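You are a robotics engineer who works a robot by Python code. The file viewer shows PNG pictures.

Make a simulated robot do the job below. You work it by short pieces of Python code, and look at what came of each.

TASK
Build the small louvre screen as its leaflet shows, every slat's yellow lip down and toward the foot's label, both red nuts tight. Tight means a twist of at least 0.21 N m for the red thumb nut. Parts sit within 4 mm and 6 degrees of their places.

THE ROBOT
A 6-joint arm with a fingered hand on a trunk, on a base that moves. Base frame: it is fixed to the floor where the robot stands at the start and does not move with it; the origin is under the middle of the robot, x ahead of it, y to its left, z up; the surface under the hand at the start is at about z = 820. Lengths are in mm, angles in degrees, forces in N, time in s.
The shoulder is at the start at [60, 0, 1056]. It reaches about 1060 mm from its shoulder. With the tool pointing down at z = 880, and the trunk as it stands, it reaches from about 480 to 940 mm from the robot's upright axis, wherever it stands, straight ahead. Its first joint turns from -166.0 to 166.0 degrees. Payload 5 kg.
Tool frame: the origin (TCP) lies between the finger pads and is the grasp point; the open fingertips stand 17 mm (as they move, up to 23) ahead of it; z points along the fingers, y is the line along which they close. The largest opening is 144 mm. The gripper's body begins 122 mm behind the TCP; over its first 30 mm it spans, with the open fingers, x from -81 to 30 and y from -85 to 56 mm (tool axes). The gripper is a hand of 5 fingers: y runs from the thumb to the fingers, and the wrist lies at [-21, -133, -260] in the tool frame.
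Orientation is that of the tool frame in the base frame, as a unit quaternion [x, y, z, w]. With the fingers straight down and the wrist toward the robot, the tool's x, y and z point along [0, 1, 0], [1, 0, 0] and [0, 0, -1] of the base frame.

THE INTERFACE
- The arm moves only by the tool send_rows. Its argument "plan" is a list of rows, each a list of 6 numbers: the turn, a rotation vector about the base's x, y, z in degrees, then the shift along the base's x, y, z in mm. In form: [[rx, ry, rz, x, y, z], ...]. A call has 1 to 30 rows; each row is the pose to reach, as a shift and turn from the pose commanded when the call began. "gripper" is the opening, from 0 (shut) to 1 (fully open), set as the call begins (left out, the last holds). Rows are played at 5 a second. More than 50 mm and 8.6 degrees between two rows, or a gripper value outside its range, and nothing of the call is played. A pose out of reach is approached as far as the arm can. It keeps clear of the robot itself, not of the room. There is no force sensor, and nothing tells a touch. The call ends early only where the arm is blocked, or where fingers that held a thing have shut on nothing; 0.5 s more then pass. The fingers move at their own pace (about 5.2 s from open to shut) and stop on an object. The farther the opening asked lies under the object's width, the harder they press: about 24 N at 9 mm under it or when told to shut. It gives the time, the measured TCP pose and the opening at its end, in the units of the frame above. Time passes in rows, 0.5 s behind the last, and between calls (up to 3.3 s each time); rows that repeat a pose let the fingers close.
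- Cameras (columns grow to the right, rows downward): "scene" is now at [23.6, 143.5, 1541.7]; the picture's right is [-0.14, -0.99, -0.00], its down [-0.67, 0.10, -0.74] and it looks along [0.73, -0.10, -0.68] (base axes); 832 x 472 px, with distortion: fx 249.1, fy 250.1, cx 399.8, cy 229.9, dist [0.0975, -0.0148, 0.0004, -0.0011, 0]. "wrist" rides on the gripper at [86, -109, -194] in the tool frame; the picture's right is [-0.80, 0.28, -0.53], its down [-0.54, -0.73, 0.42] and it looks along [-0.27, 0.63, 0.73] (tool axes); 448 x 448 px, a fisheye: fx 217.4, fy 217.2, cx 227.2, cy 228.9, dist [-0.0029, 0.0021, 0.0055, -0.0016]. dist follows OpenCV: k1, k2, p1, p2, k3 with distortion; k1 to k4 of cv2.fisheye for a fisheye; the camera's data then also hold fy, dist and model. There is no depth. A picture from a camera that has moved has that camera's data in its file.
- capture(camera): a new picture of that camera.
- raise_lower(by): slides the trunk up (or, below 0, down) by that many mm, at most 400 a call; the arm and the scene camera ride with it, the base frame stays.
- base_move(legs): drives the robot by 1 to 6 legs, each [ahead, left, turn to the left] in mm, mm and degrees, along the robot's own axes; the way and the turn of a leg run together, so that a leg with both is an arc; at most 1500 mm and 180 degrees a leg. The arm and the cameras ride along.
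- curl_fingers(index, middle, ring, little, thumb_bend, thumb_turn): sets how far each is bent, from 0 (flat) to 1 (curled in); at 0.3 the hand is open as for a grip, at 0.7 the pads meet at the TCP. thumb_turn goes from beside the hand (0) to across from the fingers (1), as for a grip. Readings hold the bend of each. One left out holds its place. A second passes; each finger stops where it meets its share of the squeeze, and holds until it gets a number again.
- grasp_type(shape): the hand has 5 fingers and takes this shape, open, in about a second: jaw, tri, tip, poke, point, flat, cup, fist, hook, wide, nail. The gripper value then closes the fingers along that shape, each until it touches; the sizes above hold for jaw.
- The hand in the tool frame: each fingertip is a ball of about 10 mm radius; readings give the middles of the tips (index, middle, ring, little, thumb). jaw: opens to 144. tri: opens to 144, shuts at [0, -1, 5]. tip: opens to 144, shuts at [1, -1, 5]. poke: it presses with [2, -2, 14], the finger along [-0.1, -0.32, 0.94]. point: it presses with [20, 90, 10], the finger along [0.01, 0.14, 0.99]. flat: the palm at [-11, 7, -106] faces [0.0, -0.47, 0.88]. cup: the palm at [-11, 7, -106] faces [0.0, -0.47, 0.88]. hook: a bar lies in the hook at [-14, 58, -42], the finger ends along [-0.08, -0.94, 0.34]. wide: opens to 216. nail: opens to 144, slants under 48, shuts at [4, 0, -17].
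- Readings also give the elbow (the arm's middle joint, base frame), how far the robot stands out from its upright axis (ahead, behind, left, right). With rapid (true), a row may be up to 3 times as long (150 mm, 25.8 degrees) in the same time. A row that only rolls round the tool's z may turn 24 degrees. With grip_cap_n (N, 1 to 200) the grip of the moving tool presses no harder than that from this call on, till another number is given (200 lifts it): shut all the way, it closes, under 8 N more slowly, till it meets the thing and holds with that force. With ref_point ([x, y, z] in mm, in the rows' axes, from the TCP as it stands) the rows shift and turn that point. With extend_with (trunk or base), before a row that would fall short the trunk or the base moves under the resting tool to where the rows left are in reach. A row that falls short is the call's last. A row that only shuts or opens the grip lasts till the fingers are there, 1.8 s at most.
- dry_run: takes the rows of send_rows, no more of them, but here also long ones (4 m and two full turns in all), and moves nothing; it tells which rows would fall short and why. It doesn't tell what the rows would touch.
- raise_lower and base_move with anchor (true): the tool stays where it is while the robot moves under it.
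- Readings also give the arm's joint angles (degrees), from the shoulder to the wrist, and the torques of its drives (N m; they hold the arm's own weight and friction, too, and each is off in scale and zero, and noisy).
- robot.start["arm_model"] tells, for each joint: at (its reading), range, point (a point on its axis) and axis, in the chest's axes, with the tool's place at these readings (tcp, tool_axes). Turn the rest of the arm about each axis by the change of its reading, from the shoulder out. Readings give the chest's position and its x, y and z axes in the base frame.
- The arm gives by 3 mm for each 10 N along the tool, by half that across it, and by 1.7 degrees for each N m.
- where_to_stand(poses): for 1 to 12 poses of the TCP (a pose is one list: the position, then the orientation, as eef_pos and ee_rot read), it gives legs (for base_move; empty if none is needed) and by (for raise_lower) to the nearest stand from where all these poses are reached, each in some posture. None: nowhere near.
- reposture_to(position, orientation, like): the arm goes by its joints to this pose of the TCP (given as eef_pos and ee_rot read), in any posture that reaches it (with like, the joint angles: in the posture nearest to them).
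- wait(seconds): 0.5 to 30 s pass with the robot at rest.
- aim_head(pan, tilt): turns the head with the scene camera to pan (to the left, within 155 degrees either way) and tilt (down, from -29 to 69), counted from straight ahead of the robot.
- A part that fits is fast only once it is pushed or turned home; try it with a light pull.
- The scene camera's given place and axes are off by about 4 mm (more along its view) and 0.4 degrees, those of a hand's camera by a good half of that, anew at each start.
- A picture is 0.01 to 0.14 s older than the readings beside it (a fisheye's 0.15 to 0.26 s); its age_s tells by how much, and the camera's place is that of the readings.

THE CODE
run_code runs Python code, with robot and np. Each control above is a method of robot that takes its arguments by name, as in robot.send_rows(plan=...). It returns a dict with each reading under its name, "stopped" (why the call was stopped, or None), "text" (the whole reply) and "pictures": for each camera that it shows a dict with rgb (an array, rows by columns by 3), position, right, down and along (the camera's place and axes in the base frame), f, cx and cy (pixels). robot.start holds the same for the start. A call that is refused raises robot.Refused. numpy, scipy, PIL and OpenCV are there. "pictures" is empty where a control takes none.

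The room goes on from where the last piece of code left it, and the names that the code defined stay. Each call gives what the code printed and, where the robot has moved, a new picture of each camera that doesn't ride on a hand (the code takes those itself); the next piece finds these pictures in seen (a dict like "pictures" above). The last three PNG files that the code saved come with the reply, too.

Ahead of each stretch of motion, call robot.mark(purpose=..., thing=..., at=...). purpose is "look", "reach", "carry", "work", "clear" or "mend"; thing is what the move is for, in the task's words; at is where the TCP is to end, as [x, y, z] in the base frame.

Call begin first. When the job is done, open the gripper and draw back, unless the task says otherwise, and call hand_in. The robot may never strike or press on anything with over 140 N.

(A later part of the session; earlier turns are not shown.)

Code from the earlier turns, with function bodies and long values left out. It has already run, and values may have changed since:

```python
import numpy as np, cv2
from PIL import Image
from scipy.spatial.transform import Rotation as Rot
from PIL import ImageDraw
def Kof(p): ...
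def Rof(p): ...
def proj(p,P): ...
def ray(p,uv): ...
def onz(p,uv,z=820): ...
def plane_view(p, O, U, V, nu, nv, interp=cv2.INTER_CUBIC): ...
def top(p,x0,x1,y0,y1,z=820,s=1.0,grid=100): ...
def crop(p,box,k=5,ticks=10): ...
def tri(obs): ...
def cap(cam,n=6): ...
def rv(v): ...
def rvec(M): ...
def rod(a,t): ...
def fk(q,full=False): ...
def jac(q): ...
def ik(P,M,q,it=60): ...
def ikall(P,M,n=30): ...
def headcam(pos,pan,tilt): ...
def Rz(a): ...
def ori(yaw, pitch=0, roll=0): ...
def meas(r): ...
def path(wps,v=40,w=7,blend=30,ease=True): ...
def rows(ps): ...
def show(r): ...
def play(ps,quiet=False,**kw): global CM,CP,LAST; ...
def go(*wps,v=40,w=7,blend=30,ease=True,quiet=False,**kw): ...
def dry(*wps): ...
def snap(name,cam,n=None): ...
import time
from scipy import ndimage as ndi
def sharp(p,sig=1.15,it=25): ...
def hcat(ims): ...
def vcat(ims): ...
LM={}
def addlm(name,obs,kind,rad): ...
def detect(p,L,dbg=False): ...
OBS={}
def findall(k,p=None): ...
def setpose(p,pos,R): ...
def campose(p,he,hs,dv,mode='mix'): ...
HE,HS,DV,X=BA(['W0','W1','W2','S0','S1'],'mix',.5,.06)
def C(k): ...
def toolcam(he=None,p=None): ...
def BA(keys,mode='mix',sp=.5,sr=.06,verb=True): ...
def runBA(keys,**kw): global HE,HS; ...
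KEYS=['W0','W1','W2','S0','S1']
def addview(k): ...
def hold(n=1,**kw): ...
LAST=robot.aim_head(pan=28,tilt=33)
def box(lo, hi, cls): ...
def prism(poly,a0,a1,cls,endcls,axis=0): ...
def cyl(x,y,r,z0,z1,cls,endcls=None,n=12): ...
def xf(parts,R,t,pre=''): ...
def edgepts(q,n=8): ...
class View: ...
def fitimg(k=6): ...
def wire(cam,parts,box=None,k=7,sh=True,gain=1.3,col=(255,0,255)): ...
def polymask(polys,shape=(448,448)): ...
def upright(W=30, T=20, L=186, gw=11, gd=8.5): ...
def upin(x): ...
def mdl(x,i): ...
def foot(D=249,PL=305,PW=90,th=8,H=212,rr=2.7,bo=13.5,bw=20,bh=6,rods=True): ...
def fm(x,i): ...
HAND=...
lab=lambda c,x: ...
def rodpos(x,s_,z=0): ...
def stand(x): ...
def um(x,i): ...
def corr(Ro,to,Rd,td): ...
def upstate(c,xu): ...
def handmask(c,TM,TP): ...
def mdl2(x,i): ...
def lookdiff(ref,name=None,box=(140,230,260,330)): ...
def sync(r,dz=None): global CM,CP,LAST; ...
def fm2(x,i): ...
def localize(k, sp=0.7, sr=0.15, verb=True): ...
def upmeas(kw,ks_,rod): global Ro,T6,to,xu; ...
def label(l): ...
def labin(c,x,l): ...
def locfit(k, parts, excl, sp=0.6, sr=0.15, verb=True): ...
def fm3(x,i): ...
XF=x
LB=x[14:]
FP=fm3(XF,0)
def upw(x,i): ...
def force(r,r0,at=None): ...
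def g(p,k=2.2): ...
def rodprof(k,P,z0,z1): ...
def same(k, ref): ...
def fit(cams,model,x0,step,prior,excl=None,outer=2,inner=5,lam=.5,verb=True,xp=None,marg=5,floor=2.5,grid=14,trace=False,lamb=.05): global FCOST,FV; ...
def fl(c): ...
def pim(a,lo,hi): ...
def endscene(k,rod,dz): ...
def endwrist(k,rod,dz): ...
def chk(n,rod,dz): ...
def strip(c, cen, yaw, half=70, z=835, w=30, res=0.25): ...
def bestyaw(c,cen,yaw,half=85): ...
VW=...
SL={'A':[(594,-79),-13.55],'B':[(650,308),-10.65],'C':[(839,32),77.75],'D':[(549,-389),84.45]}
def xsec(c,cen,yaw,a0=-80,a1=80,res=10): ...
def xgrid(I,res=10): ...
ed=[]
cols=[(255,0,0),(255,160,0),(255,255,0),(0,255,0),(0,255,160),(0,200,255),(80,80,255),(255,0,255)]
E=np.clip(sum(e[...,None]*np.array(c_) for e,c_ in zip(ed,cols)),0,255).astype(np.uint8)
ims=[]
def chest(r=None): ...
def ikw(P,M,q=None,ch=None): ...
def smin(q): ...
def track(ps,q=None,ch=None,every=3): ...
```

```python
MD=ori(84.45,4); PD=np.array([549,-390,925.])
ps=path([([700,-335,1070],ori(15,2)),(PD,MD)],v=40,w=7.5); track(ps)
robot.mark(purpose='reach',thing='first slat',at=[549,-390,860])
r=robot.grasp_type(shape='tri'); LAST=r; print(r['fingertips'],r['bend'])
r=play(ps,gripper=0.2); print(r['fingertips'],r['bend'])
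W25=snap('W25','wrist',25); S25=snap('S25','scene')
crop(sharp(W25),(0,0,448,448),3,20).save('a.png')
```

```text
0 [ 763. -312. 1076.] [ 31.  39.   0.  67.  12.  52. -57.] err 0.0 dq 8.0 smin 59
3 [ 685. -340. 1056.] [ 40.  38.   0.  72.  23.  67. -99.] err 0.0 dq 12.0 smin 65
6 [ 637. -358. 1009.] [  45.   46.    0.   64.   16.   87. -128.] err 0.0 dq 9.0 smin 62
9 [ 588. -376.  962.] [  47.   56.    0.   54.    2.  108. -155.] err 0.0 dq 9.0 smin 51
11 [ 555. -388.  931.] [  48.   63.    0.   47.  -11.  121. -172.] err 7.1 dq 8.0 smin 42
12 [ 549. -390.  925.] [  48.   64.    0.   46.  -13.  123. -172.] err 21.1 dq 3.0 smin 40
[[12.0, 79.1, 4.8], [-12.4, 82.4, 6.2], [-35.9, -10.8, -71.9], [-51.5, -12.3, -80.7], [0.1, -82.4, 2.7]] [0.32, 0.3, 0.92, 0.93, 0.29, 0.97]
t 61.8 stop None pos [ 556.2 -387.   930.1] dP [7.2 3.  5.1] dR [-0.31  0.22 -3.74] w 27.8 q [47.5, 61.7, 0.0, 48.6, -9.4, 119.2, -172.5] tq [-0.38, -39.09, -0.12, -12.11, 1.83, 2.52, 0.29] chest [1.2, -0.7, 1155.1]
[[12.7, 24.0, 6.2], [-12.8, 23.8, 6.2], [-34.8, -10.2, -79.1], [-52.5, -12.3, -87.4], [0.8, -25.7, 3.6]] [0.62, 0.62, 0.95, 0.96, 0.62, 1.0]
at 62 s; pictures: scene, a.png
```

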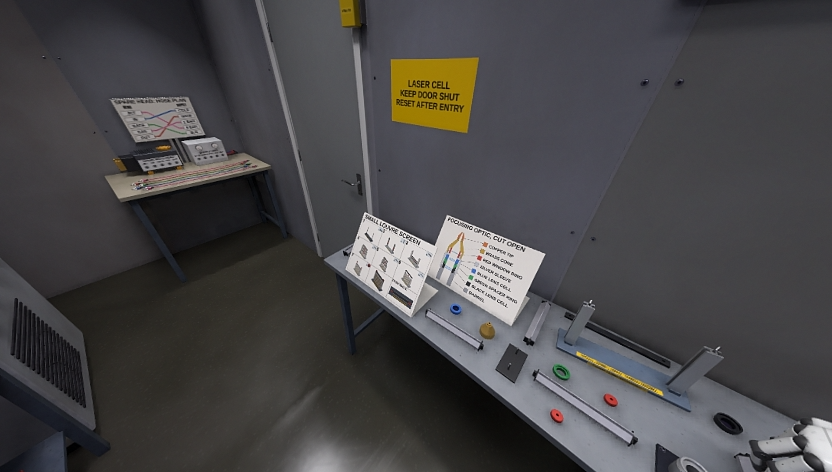

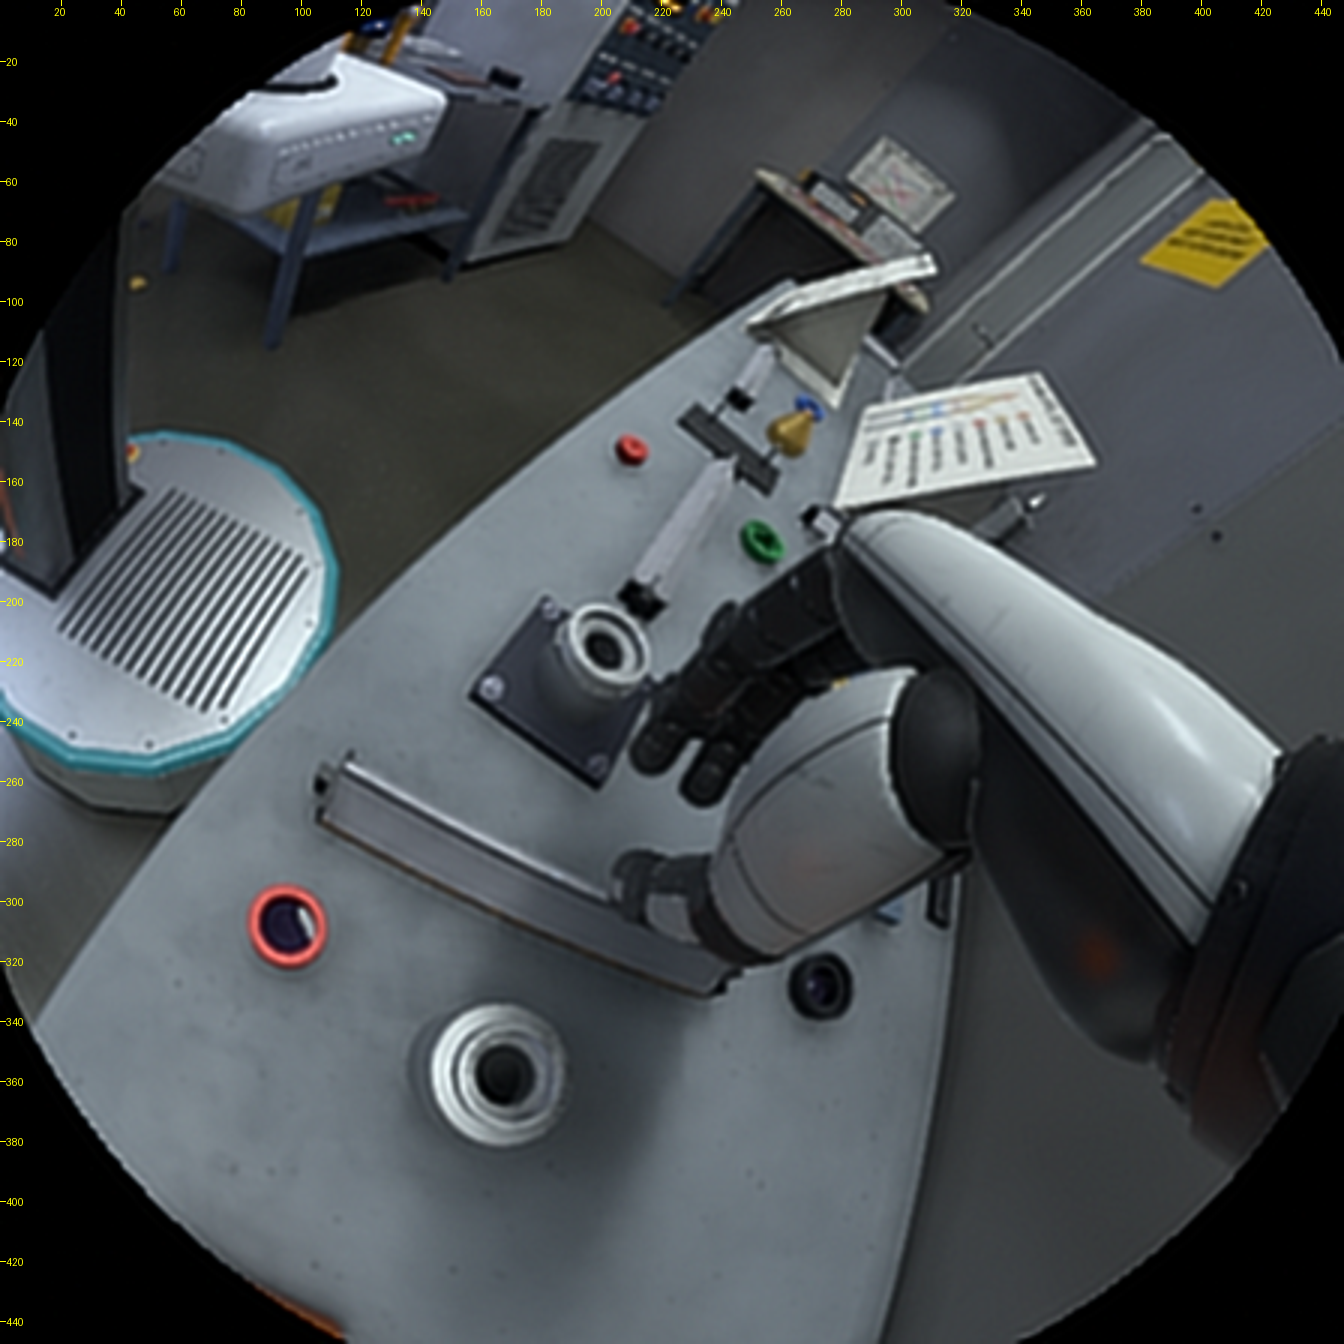

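```python
print(LAST['text'][:300]); print(robot.dry_run(plan=[[0,0,0,0,0,0]])['text'])
P,M=meas(LAST); print((np.array(LAST['fingertips'])@M.T+P).round(1))
CP,CM=P,M; W25['CP']=P.copy(); W25['CM']=M.copy()
NV=np.array([np.cos(np.radians(-14.1)),np.sin(np.radians(-14.1)),0]); TV=np.array([-NV[1],NV[0],0])
def nt(n,t,z=0): return n*NV+t*TV+[0,0,z]
def tnt(P): return np.array([np.dot(P[:2],NV[:2]),np.dot(P[:2],TV[:2])])
tg={'D':([549,-390,860],MD),'Dup':([549,-390,930],MD),'A':([594,-79,860],ori(166.45,4)),'B':([650,308,860],ori(169.35,4)),'C':([770,47,860],ori(77.75,4)),'Ft':([788,-186,1060],ori(-5.5,4)),'Fb':([788,-186,869],ori(-5.5,4))}
for n_,t_ in((0,-150),(50,-150),(100,-150),(100,-220),(100,0),(100,150)):
    ch=(nt(n_,t_,1155),Rz(-8)); print(n_,t_,ch[0])
    for k,(P,M) in tg.items(): print('   ',k,[(q.round().tolist(),round(smin(q))) for q in ikw(P,M,None,ch) if q[5]>0])
```

```text
time_s: 61.8
eef_pos: [556.2, -387.0, 930.1]
ee_rot: [0.081, 0.996, 0.032, 0.001]
width: 27.8
shape: tri
bend: [0.62, 0.62, 0.95, 0.96, 0.62, 1.0]
fingertips: [[12.7, 24.0, 6.2], [-12.8, 23.8, 6.2], [-34.8, -10.2, -79.1], [-52.5, -12.3, -87.4], [0.8, -25.7, 3.6]]
joint angles: [47.5, 61.7, 0.0, 48.6
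every row is in reach
fingertips at the last pose, as now bent (base frame): [[547.0, -361.0, 926.0], [573.0, -365.0, 926.0], [589.0, -407.0, 1009.0], [605.0, -412.0, 1018.0], [551.0, -412.0, 925.0]]
[[ 547.6 -360.9  925.5]
 [ 572.7 -365.2  925.4]
 [ 588.3 -407.7 1008.3]
 [ 605.4 -413.2 1016.4]
 [ 551.3 -412.   924.9]]
0 -150 [ -36.54 -145.48 1155.  ]
    D [([28.0, 54.0, 0.0, 73.0, 7.0, 94.0, -164.0], 67)]
    Dup [([28.0, 48.0, 0.0, 73.0, 4.0, 101.0, -164.0], 67)]
    A [([-13.0, 67.0, 0.0, 49.0, -34.0, 129.0, 150.0], 39)]
    B []
    C [([-12.0, 70.0, 0.0, 43.0, 25.0, 73.0, -115.0], 41)]
    Ft [([-4.0, 32.0, 0.0, 81.0, -10.0, 30.0, -4.0], 46)]
    Fb [([-4.0, 47.0, 0.0, 86.0, -12.0, 8.0, 10.0], 12)]
50 -150 [  11.95 -157.66 1155.  ]
    D [([30.0, 48.0, 0.0, 85.0, 9.0, 89.0, -167.0], 76)]
    Dup [([30.0, 41.0, 0.0, 86.0, 5.0, 96.0, -166.0], 77)]
    A [([-14.0, 58.0, 0.0, 67.0, -26.0, 116.0, 157.0], 57)]
    B []
    C [([-13.0, 60.0, 0.0, 63.0, 32.0, 64.0, -119.0], 58)]
    Ft [([-5.0, 24.0, 0.0, 93.0, -11.0, 26.0, 0.0], 38)]
    Fb [([-5.0, 41.0, 0.0, 97.0, -58.0, 2.0, 59.0], 3)]
100 -150 [  60.44 -169.84 1155.  ]
    D [([32.0, 42.0, 0.0, 96.0, 10.0, 85.0, -169.0], 82)]
    Dup [([32.0, 35.0, 0.0, 96.0, 6.0, 92.0, -168.0], 83)]
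    A [([-16.0, 50.0, 0.0, 81.0, -20.0, 107.0, 162.0], 68)]
    B []
    C [([-14.0, 52.0, 0.0, 78.0, 39.0, 58.0, -123.0], 64)]
    Ft [([-6.0, 17.0, 0.0, 103.0, -13.0, 22.0, 5.0], 32)]
    Fb [([-6.0, 35.0, 0.0, 107.0, -146.0, 5.0, 147.0], 7)]
100 -220 [  43.39 -237.73 1155.  ]
    D [([25.0, 39.0, 0.0, 102.0, 17.0, 79.0, -165.0], 85)]
    Dup [([25.0, 32.0, 0.0, 102.0, 13.0, 86.0, -163.0], 87)]
    A [([-21.0, 55.0, 0.0, 73.0, -18.0, 110.0, 165.0], 62)]
    B []
    C [([-20.0, 56.0, 0.0, 70.0, 38.0, 57.0, -115.0], 59)]
    Ft [([-14.0, 20.0, 0.0, 99.0, -26.0, 25.0, 21.0], 36)]
    Fb [([-14.0, 37.0, 0.0, 103.0, -102.0, 9.0, 106.0], 10)]
100 0 [  96.99  -24.36 1155.  ]
    D []
    Dup []
    A [([-2.0, 45.0, 0.0, 91.0, -27.0, 103.0, 153.0], 75)]
    B []
    C [([-1.0, 47.0, 0.0, 87.0, 35.0, 65.0, -137.0], 72)]
    Ft [([11.0, 16.0, 0.0, 105.0, 18.0, 24.0, -39.0], 34)]
    Fb [([10.0, 34.0, 0.0, 110.0, 112.0, 11.0, -127.0], 14)]
100 150 [ 133.53  121.12 1155.  ]
    D [([53.0, 74.0, 0.0, 36.0, -25.0, 132.0, 165.0], 28)]
    Dup [([53.0, 68.0, 0.0, 37.0, -31.0, 140.0, 161.0], 26)]
    A [([12.0, 45.0, 0.0, 91.0, -36.0, 102.0, 143.0], 74)]
    B [([-25.0, 51.0, 0.0, 79.0, -16.0, 106.0, 167.0], 68)]
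    C [([13.0, 47.0, 0.0, 87.0, 26.0, 74.0, -148.0], 76)]
    Ft [([27.0, 20.0, 0.0, 98.0, 31.0, 35.0, -67.0], 47)]
    Fb [([27.0, 38.0, 0.0, 103.0, 78.0, 22.0, -111.0], 27)]
at 62 s; pictures: scene
```

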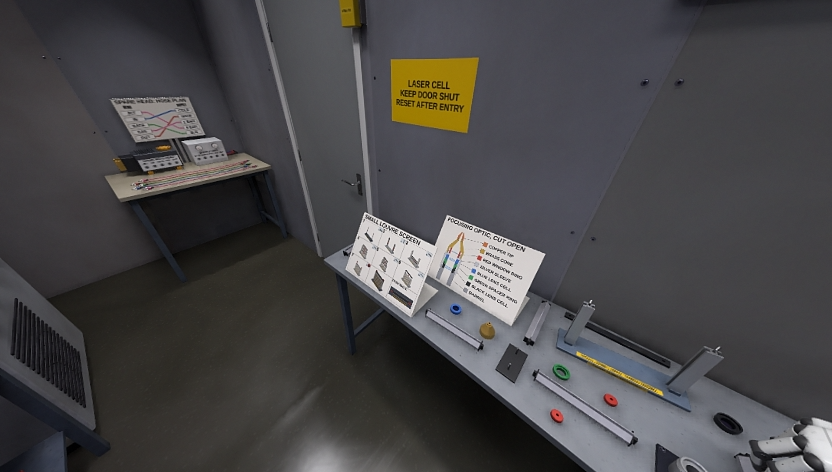

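```python
seed={'D':[30,50,0,80,5,95,-164],'A':[-13,60,0,60,-30,120,150],'C':[-10,60,0,60,30,70,-120],'Ft':[0,30,0,80,0,35,-10],'Fb':[0,40,0,90,0,25,-10],'B':[-25,51,0,79,-16,106,165]}
for n_ in(0,50,100):
  for t_ in(-60,-120,-180):
    for z in(1030,1080):
        ch=(nt(n_,t_,z),Rz(-8)); o=[]
        for k in('D','A','Fb'):
            q,e=ikw(*tg[k],seed[k],ch); o.append('%s %s %s'%(k,q[[0,3,4,5,6]].round().astype(int),'' if e<.5 else 'X%.0f'%e))
        print(n_,t_,z,*o)
```

```text
0 -60 1030 D [  35   59   -8  118 -172]  A [ -6  58 -48 142 136]  Fb [  4  87   8  21 -23] 
0 -60 1080 D [  35   61   -5  112 -171]  A [ -6  60 -41 133 141]  Fb [  4  88  15  15 -27] 
0 -120 1030 D [  30   68   -2  110 -166]  A [-10  52 -47 146 138]  Fb [-2 85 -3 21 -8] 
0 -120 1080 D [  30   70    1  105 -166]  A [-10  54 -41 137 144]  Fb [-2 87 -1 15 -7] 
0 -180 1030 D [  26   75    3  104 -161]  A [-15  43 -50 153 137]  Fb [ -7  83 -15  23   6] 
0 -180 1080 D [  26   76    6   98 -161]  A [-15  45 -42 143 145]  Fb [ -7  84 -16  17  11] 
50 -60 1030 D [  37   73   -6  112 -172] X4 A [ -7  74 -39 130 144]  Fb [  4  98  13  16 -26] 
50 -60 1080 D [  37   75   -3  106 -172] X2 A [ -7  75 -34 122 149]  Fb [  4  99  25  10 -35] 
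50 -120 1030 D [  32   81   -1  105 -168]  A [-12  69 -36 132 148]  Fb [-2 97 -3 16 -5] 
50 -120 1080 D [  32   82    2   99 -168]  A [-12  71 -32 124 152]  Fb [-2 98 -1 10 -4] 
50 -180 1030 D [  27   87    5   99 -163]  A [-16  63 -35 135 151]  Fb [ -8  94 -19  18  13] 
50 -180 1080 D [  27   89    8   94 -163]  A [-16  64 -30 127 155]  Fb [ -8  96 -25  12  23] 
100 -60 1030 D [  40   85   -5  108 -172] X11 A [ -8  87 -33 121 150]  Fb [  4 108  19  13 -30] 
100 -60 1080 D [  40   86   -2  102 -172] X10 A [ -8  88 -29 113 153]  Fb [  4 110  44   7 -52] 
100 -120 1030 D [  35   92    0  102 -170]  A [-13  83 -30 122 154]  Fb [ -3 107  -5  12  -1] 
100 -120 1080 D [  35   93    3   96 -170]  A [-13  84 -26 115 157]  Fb [ -3 109  -6   5   4] 
100 -180 1030 D [  29   98    6   96 -165]  A [-18  77 -28 124 158]  Fb [-10 105 -26  14  24] 
100 -180 1080 D [  29   99    9   90 -166]  A [-18  78 -24 117 160]  Fb [-10 106 -42   8  43]
at 62 s; pictures: none, as the robot has not moved
```

```python
for k in('W25','W8','W4','S11'): 
    OBS.pop(k,None); addview(k)
for k in OBS: OBS[k].pop('scr1',None); OBS[k].pop('scr2',None) if k not in('S0','S1','W0','W1','W2','W25') else None
LM['black']=dict(P=tri([(C('W14'),(172,337.3)),(C('W25'),(273,328))])[0],kind='dark',rad=32); print(LM['black']['P'])
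for k in('W6','W7','W10','W14','W25','W24','S0','S1','S14'):
    uv=detect(C(k),LM['black']); 
    if uv is not None: OBS[k]['black']=uv
runBA(KEYS,sr=.13,sp=.6,verb=False); print(DV['W25'])
for n in('nut1','nut2','green','blue','rring','black','tipL','tipR','upN'): print(n,LM[n]['P'])
hcat([crop(sharp(W25,it=40),(95,235,175,305),12),crop(sharp(W25,it=40),(195,120,285,215),10)]).save('a.png')
```

```text
W25 {'scr1': [-0.5, -0.1], 'scr2': [-0.4, -0.1], 'nut1': [-0.4, -0.3], 'green': [-1.0, -0.1], 'tipL': [-1.2, 0.3], 'rring': [-1.2, 0.9]}
W8 {'scr1': [-0.5, -0.4], 'scr2': [0.1, 0.0], 'sqO': [-0.1, 0.0], 'sqY': [-0.0, 0.0], 'sqR': [-0.0, 0.0], 'sqB': [0.0, -0.0], 'sqG': [0.1, -0.0], 'sqK': [0.0, -0.0], 'nut2': [-0.0, 0.1], 'green': [0.1, 0.1], 'tipR': [-0.2, -0.1]}
W4 {'scr1': [0.0, 0.0], 'scr2': [0.2, 0.1], 'sqO': [-0.0, -0.0], 'sqY': [-0.0, 0.0], 'sqR': [-0.0, -0.0], 'sqB': [0.0, -0.0], 'sqG': [0.0, -0.0], 'sqK': [0.0, 0.0], 'nut1': [0.0, 0.0], 'blue': [-0.0, -0.1]}
S11 {'scr2': [0.1, -0.1], 'sqO': [-0.0, -0.0], 'sqY': [-0.1, -0.1], 'sqR': [-0.0, -0.1], 'sqB': [-0.0, 0.0], 'sqG': [0.1, 0.0], 'sqK': [0.0, 0.0], 'nut1': [-0.0, -0.0], 'nut2': [-0.0, 0.1], 'green': [-0.0, -0.0], 'blue': [0.1, 0.1]}
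[ 736.96 -402.44  828.61]
mix cost 104.0 n 406 he [-1.38 -3.21 -2.84 -0.02 -0.19  0.17] +- [0.52 0.64 0.97 0.07 0.07 0.06] hs [ 1.55 -4.19  0.81  0.03  0.07 -0.1 ] +- [0.92 1.47 1.24 0.09 0.07 0.08]
  W0 [-0.37 -0.56 -0.77  0.09  0.01 -0.07] 12 {'blue': [0.6, -0.0]}
  S0 [-0.24  0.16  0.5  -0.05  0.02  0.02] 15 {'tipL': [0.1, 0.9], 'rring': [0.7, 0.0]}
[ 0.13 -0.19  1.87 -0.05 -0.13 -0.07]
nut1 [528.19 -25.27 832.85]
nut2 [ 649.23 -155.55  832.38]
green [668.79 -39.19 831.4 ]
blue [741.77 321.65 829.4 ]
rring [ 442.11 -454.16  831.79]
black [ 736.76 -403.95  830.62]
tipL [ 798.94  -60.31 1033.97]
tipR [ 773.49 -308.95 1034.21]
upN [ 595.51  104.99 1012.46]
at 62 s; pictures: a.png
```

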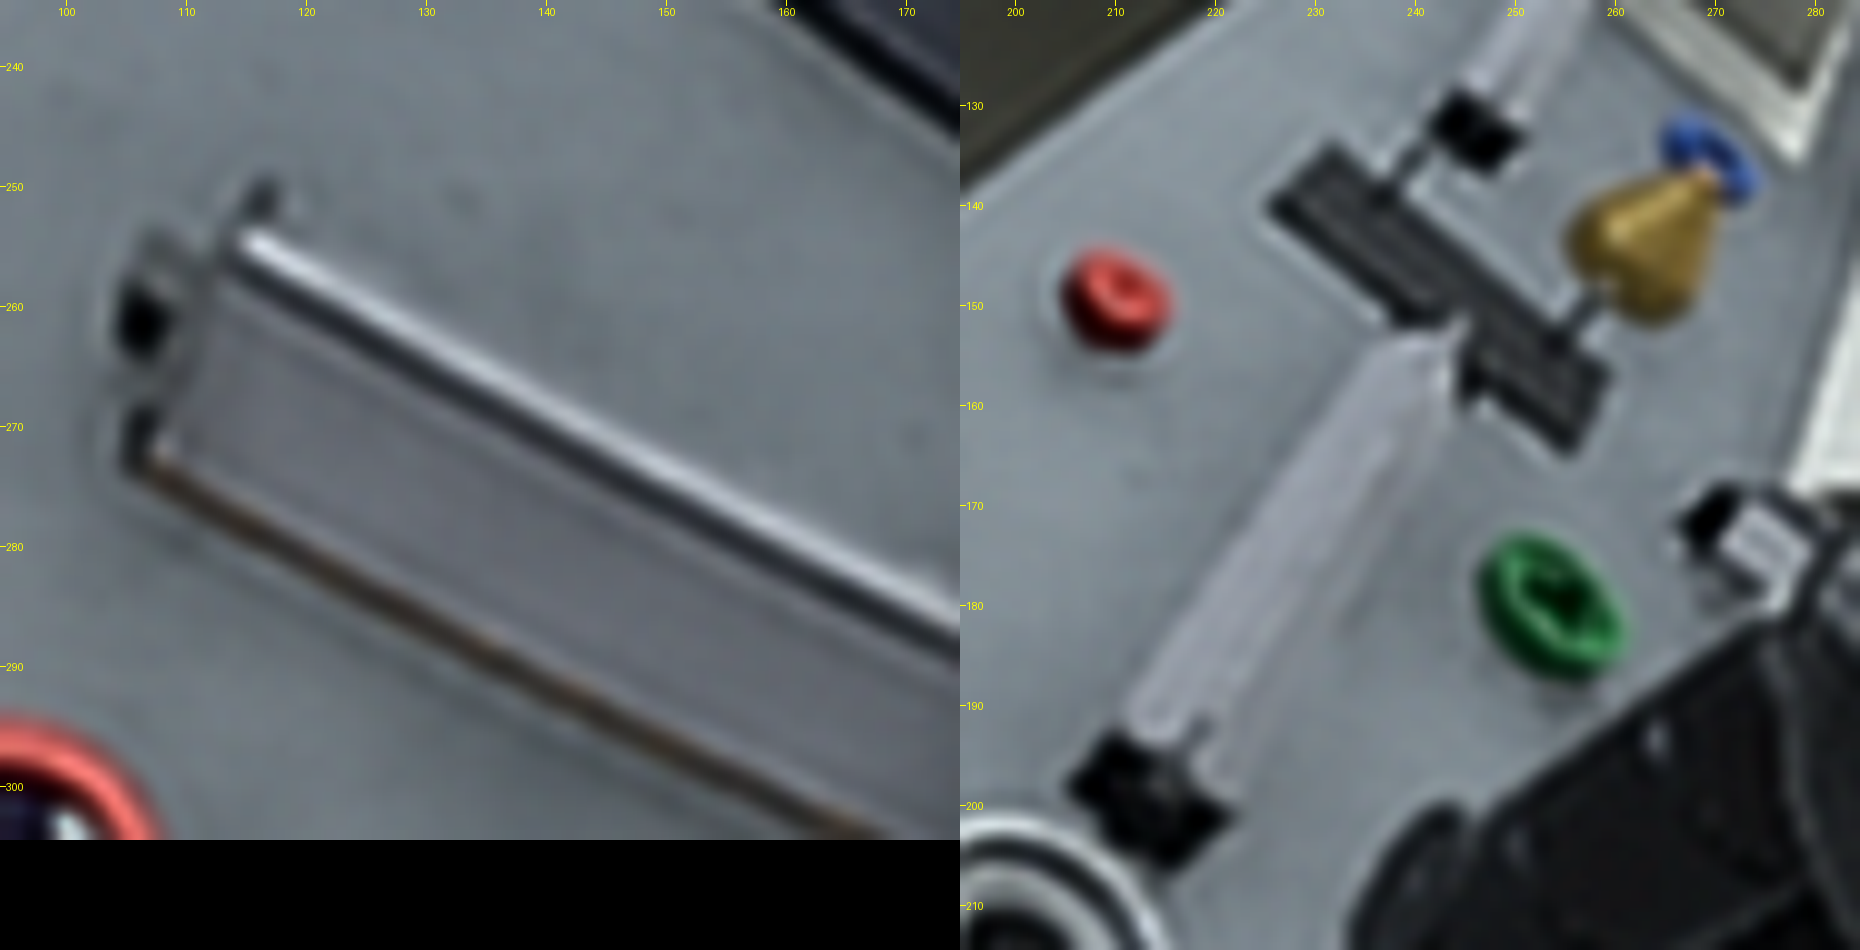

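```python
def slat(s):
    Lh,tp,pw,ph,tw,tl,tz0,tz1,f,zb,zt,bg,zg,by,zy,lg,ly=s
    ps=[prism([(-by,zy-ly),(-by,zy),(-f,zb),(f,zb),(bg,zg),(bg,zg-lg)],-Lh,Lh,['yl','ry','ft','rg','gl','gl'],'en'),box([-Lh,-f,zb],[Lh,f,zt],['en','en','fy','fg','ft','ft'])]
    for sg in(-1,1):
        a=sorted([sg*Lh,sg*(Lh+tp)]); ps.append(box([a[0],-pw,0],[a[1],pw,ph],['blk']*5+['blt']))
        a=sorted([sg*(Lh+tp),sg*(Lh+tp+tl)]); ps.append(box([a[0],-tw,tz0],[a[1],tw,tz1],['blk']*5+['blt']))
    return ps
SP=np.array([107,2.5,16.5,21,4,7.5,0,23,2,26.5,35,14,11,17,9,4,4.])
HANDT=polymask([[(207,248),(224,218),(243,198),(278,172),(300,166),(448,235),(448,448),(380,360),(320,300),(290,318),(255,328),(200,316),(198,283),(232,280),(222,262)]])
HANDA=HAND|HANDT
items=[('A','S11'),('A','W0'),('A','W1'),('A','W12'),('A','W10'),('A','W9'),('A','W25'),('A','W14'),('D','W25'),('D','W14'),('D','S0'),('D','W0')]
cams=[C(k) for n,k in items]; ex=[(HANDA if k not in('W0',) else polymask([[(186,345),(225,295),(245,255),(225,220),(280,170),(448,240),(300,330),(200,356)]])) if k[0]=='W' else None for n,k in items]
def sm(x,i):
    p=x[0:3] if items[i][0]=='A' else x[3:6]; return xf(slat(x[7:]),Rz(p[2]-90),np.array([p[0],p[1],x[6]]))
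x0=np.r_[591,-78,166.45,548,-390,84.45,823.3,SP]
hcat([wire(cams[0],sm(x0,0),k=7),wire(cams[8],sm(x0,8),k=6)]).save('a.png')
t=time.time()
xs,sd=fit(cams,sm,x0,[.5,.5,.2,.5,.5,.2,.5]+[.5]*17,[3,3,1,3,3,1,1]+[0]*17,excl=ex,outer=2,inner=3); print(time.time()-t)
hcat([wire(cams[0],sm(xs,0),k=7),wire(cams[8],sm(xs,8),k=6)]).save('b.png')
```

```text
x [ 592.02  -78.2   166.45  548.18 -391.54   83.76  822.93  107.      2.5    16.5    21.      4.      7.5     0.     23.      2.     26.5    35.
   14.     11.     17.      9.      4.      4.  ] 
sd [0.02 0.03 0.01 0.09 0.05 0.04 0.03 0.   0.   0.   0.   0.   0.   0.   0.   0.   0.   0.   0.   0.   0.   0.   0.   0.  ] 
last 0.18 cost 14940.7 [3.4, 2.8, 2.5, 2.5, 2.5, 2.5, 2.6, 2.5, 3.1, 2.5, 4.9, 3.4]
18.761537551879883
at 62 s; pictures: a.png, b.png
```

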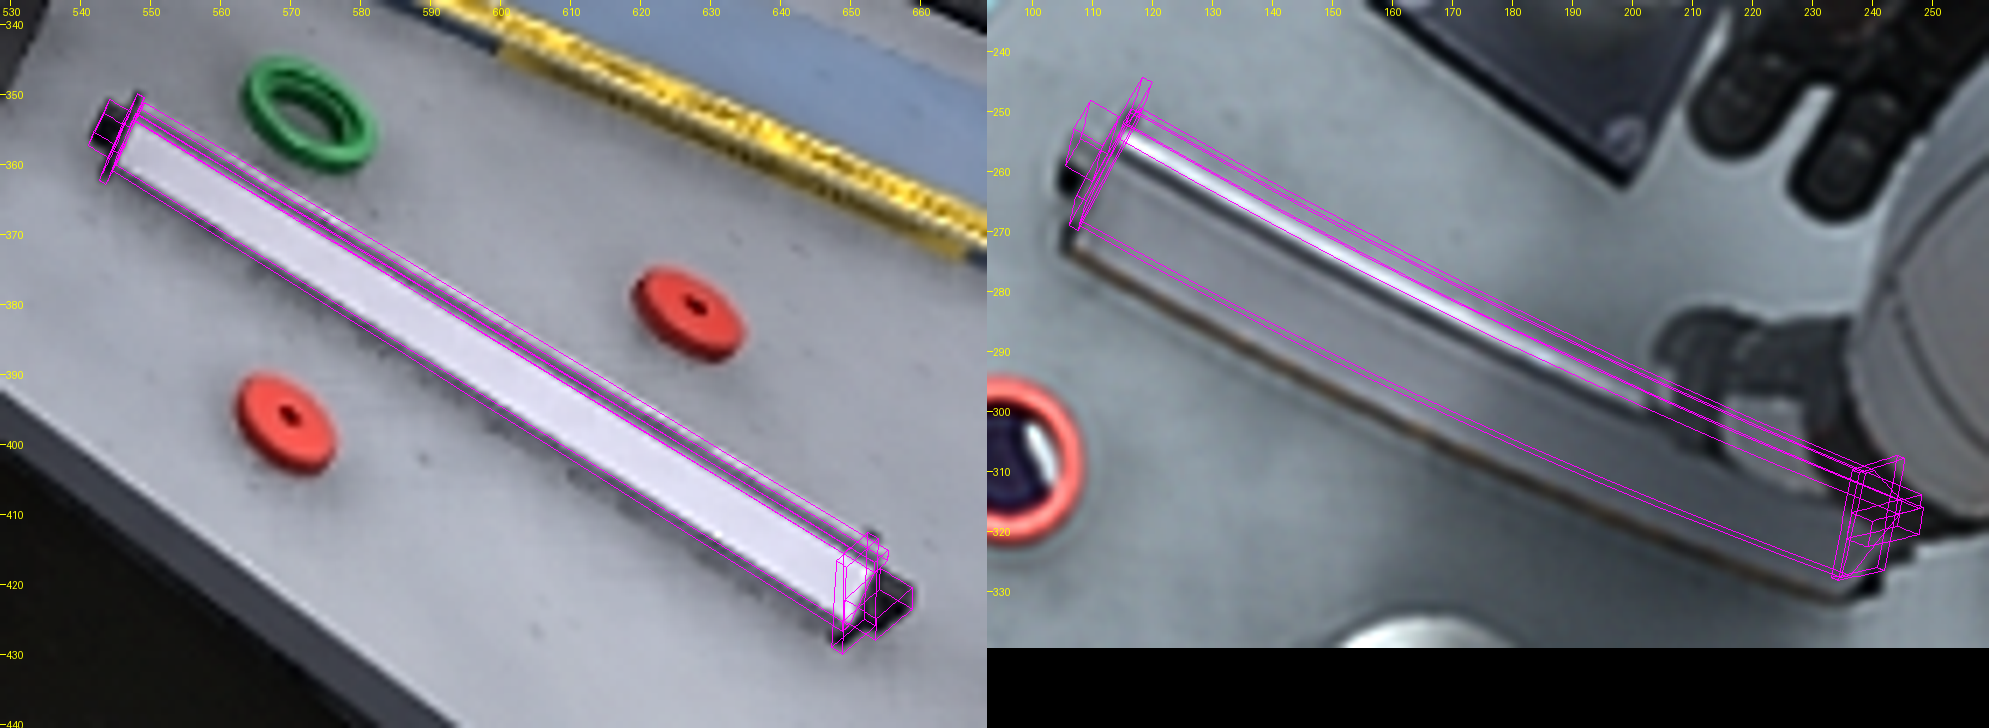

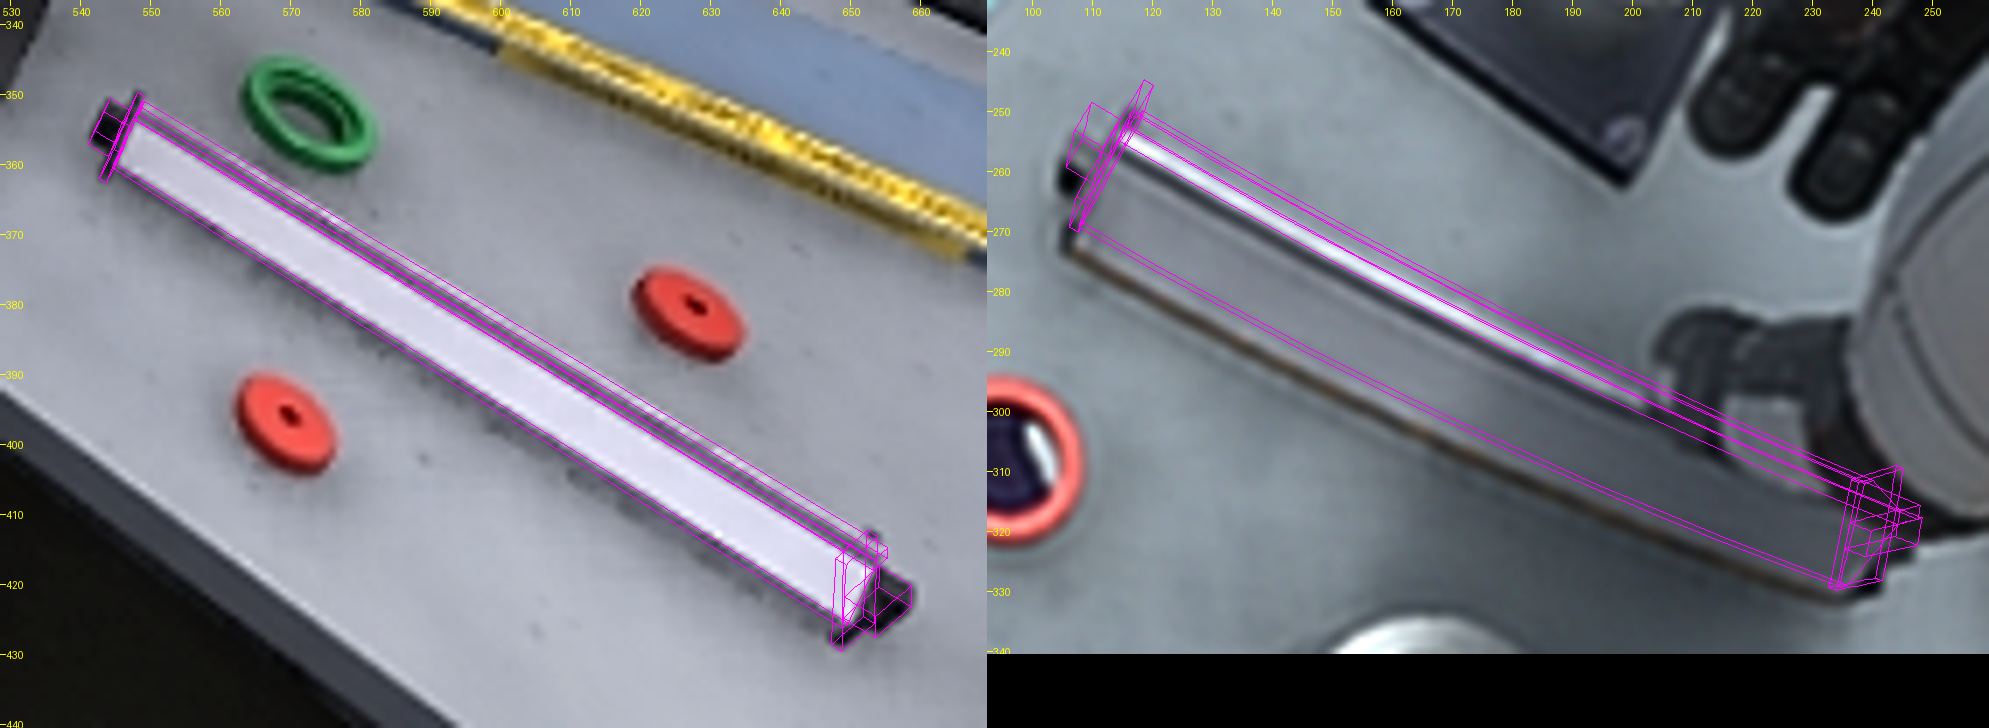

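```python
t=time.time()
xs,sd=fit(cams,sm,xs,[.5,.5,.2,.5,.5,.2,.5]+[.5]*17,[3,3,1,3,3,1,1]+[3,1,3,4,1,2,1,2,1,3,3,3,3,3,3,2,2],excl=ex,outer=2,inner=3); print(time.time()-t)
hcat([wire(cams[0],sm(xs,0),k=7),wire(cams[8],sm(xs,8),k=6)]).save('b.png')
FV=[FV[i] for i in(0,3,4,6,8)]; fitimg(4).save('a.png')
```

```text
x [ 592.25  -78.2   166.46  548.19 -395.48   84.3   821.78  107.36    2.83   15.11   20.77    4.64    7.12    3.28   21.      1.04   26.72   35.91
   15.04   13.7    18.33    7.9    14.11    4.12] 
sd [0.02 0.02 0.01 0.05 0.04 0.03 0.11 0.03 0.06 0.05 0.15 0.07 0.06 0.19 0.21 0.03 0.12 0.12 0.04 0.12 0.04 0.14 0.17 0.13] 
last 1.49 cost 12037.2 [2.8, 2.5, 2.5, 2.5, 2.5, 2.5, 2.5, 2.5, 2.5, 2.5, 3.5, 2.5]
45.37990069389343
at 62 s; pictures: b.png, a.png
```

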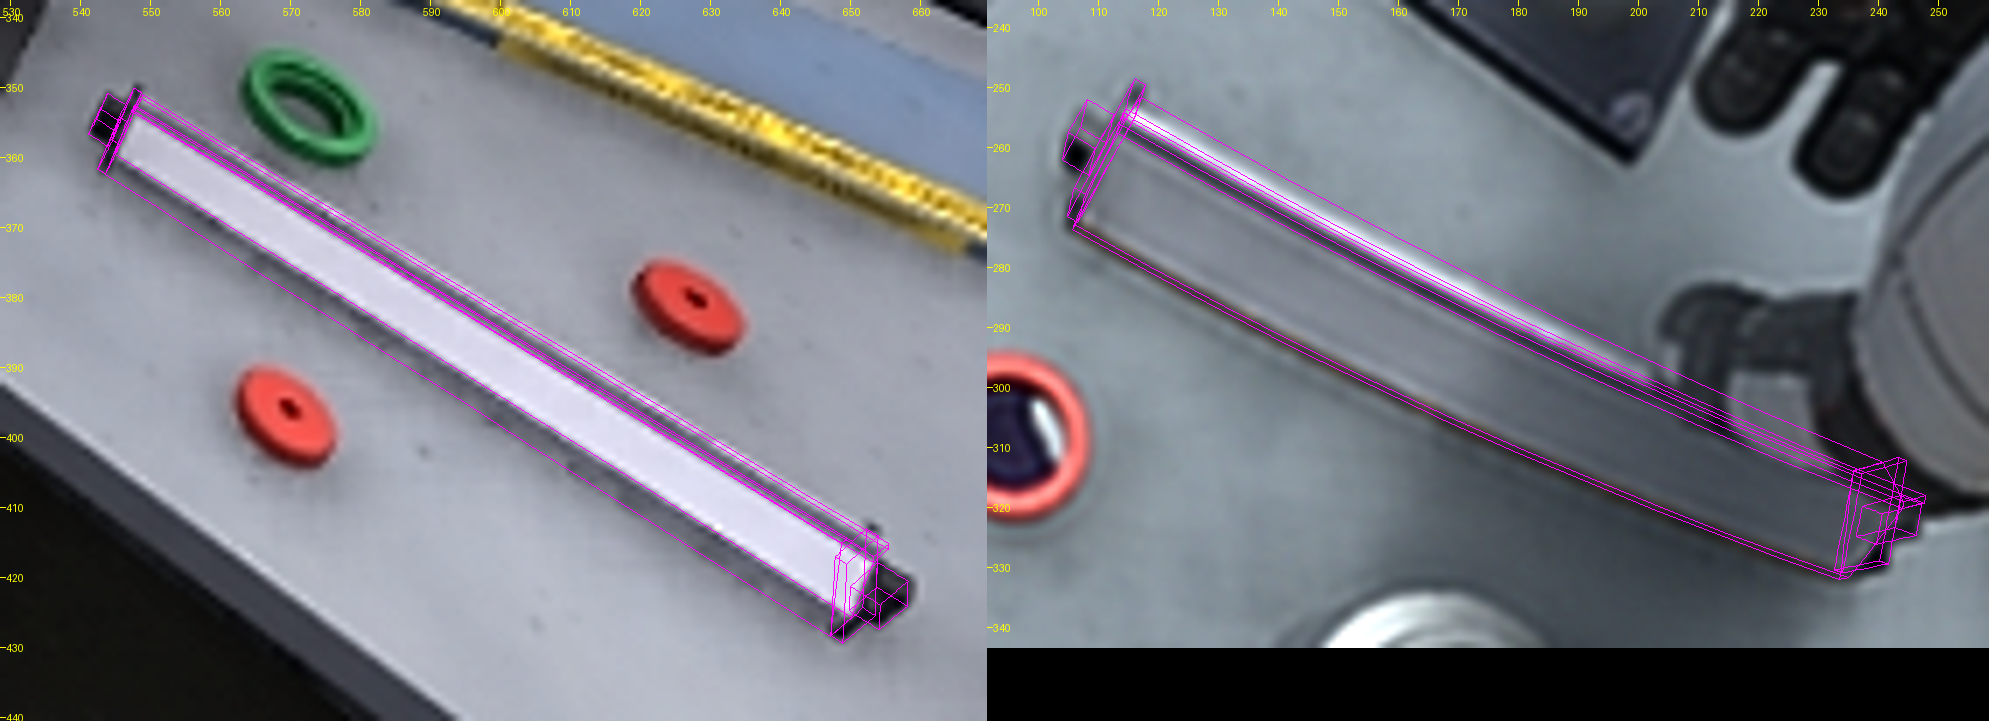

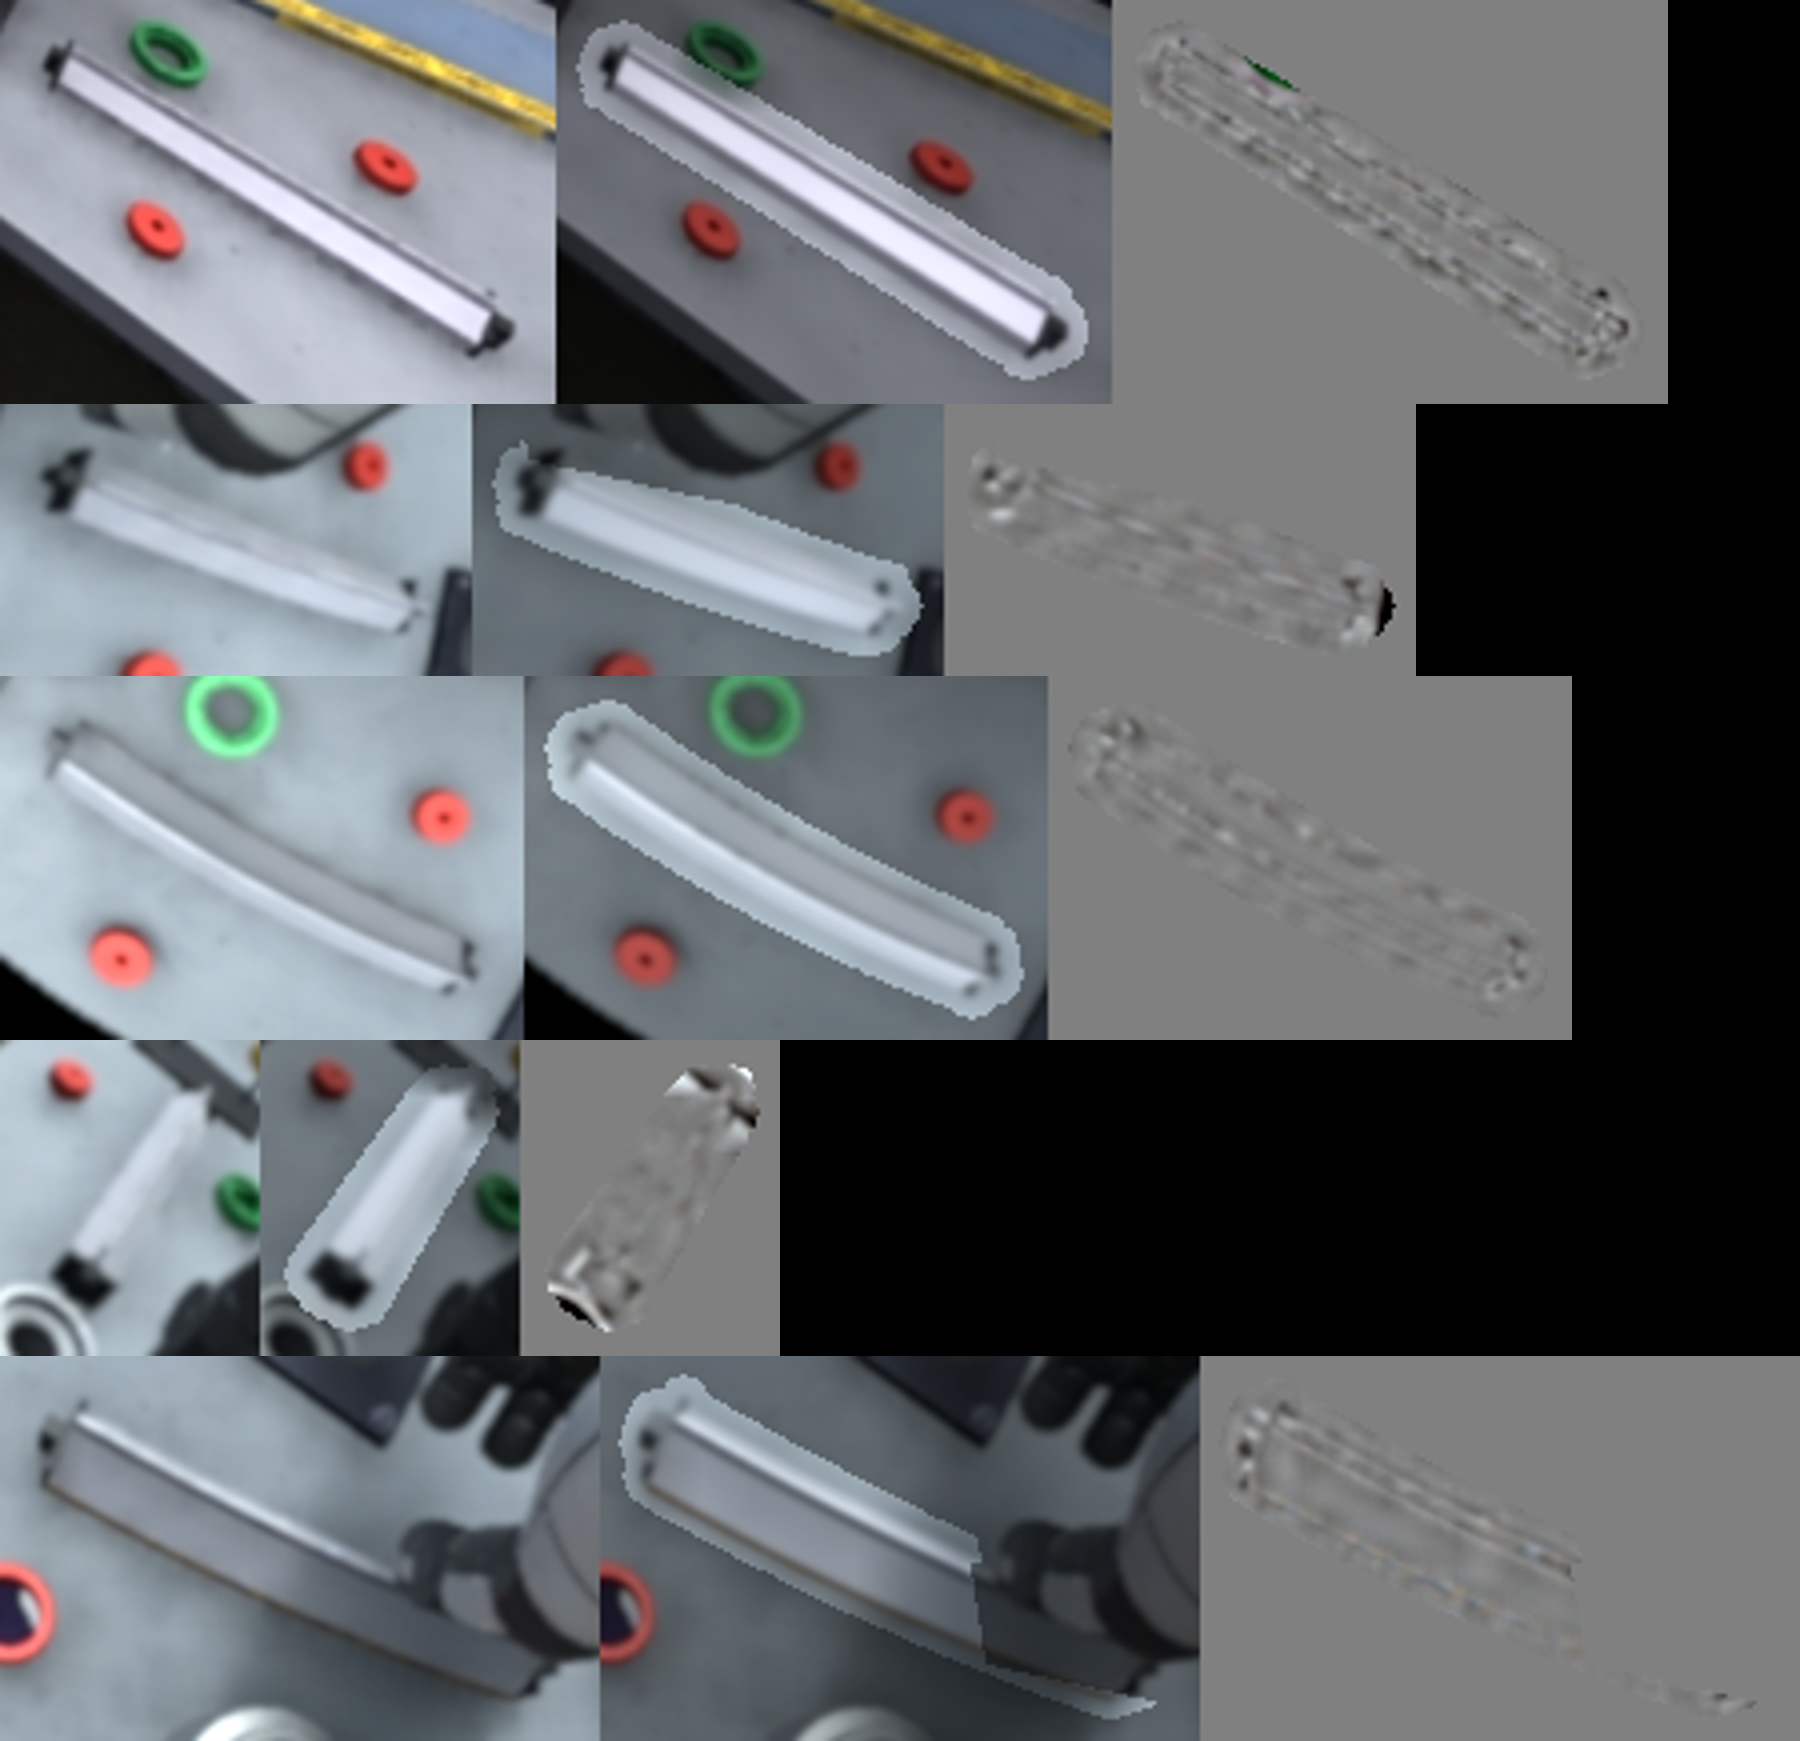

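```python
SP=xs[7:].copy(); SP[15]=4; SP[8]=1.3; SP[6]=0; ZT=xs[6]; SA=xs[0:3].copy(); SD=xs[3:6].copy()
robot.mark(purpose='reach',thing='first slat',at=[548,-395.5,860])
r=robot.base_move(legs=[[0,-140,0]],anchor=True); sync(r); print(r['robot x, y, heading'],r['chest axes'])
r=robot.raise_lower(by=-120,anchor=True); sync(r)
def resync():
    # the commanded pose, from the dry run's fingertips
    global CP
    txt=robot.dry_run(plan=[[0,0,0,0,0,0]])['text']; T=np.array(eval(txt.split('(base frame):')[1].split('\n')[0])); d=(T-(np.array(LAST['fingertips'])@CM.T+CP)).mean(0); print('resync',d); CP=CP+d
resync()
MD=ori(84.35,4); GD=np.array([SD[0],SD[1],859.6])
ps=path([(GD+[0,0,22],MD)],v=18,w=3); track(ps,every=2)
```

```text
t 65.4 stop None pos [ 556.6 -386.   930.9] dP [0. 0. 0.] dR [0. 0. 0.] w 27.8 q [38.9, 43.8, 0.0, 80.9, 5.7, 96.5, -162.6] tq [0.03, -34.03, 0.02, -10.44, 1.94, 2.21, 0.21] chest [1.1, -141.0, 1155.6]
[-0.7, -140.0, 0.1] [[1.0, 0.0016, -0.0012], [-0.0016, 1.0, 0.0007], [0.0012, -0.0007, 1.0]]
t 67.8 stop None pos [ 555.5 -385.4  931.8] dP [0. 0. 0.] dR [0. 0. 0.] w 27.8 q [38.9, 35.5, 0.0, 76.5, -1.5, 110.8, -162.1] tq [0.16, -31.98, -0.43, -11.7, 2.02, 2.32, 0.21] chest [0.8, -141.0, 1035.5]
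resync [ 0.57 -0.24 -0.94]
0 [ 555. -387.  922.] [  39.   36.    0.   77.   -2.  110. -163.] err 0.0 dq 1.0 smin 70
2 [ 549. -394.  888.] [  39.   39.    0.   77.   -2.  109. -166.] err 0.0 dq 2.0 smin 70
3 [ 548. -395.  882.] [  40.   40.    0.   77.   -2.  108. -167.] err 0.0 dq 1.0 smin 70
at 68 s; pictures: scene
```

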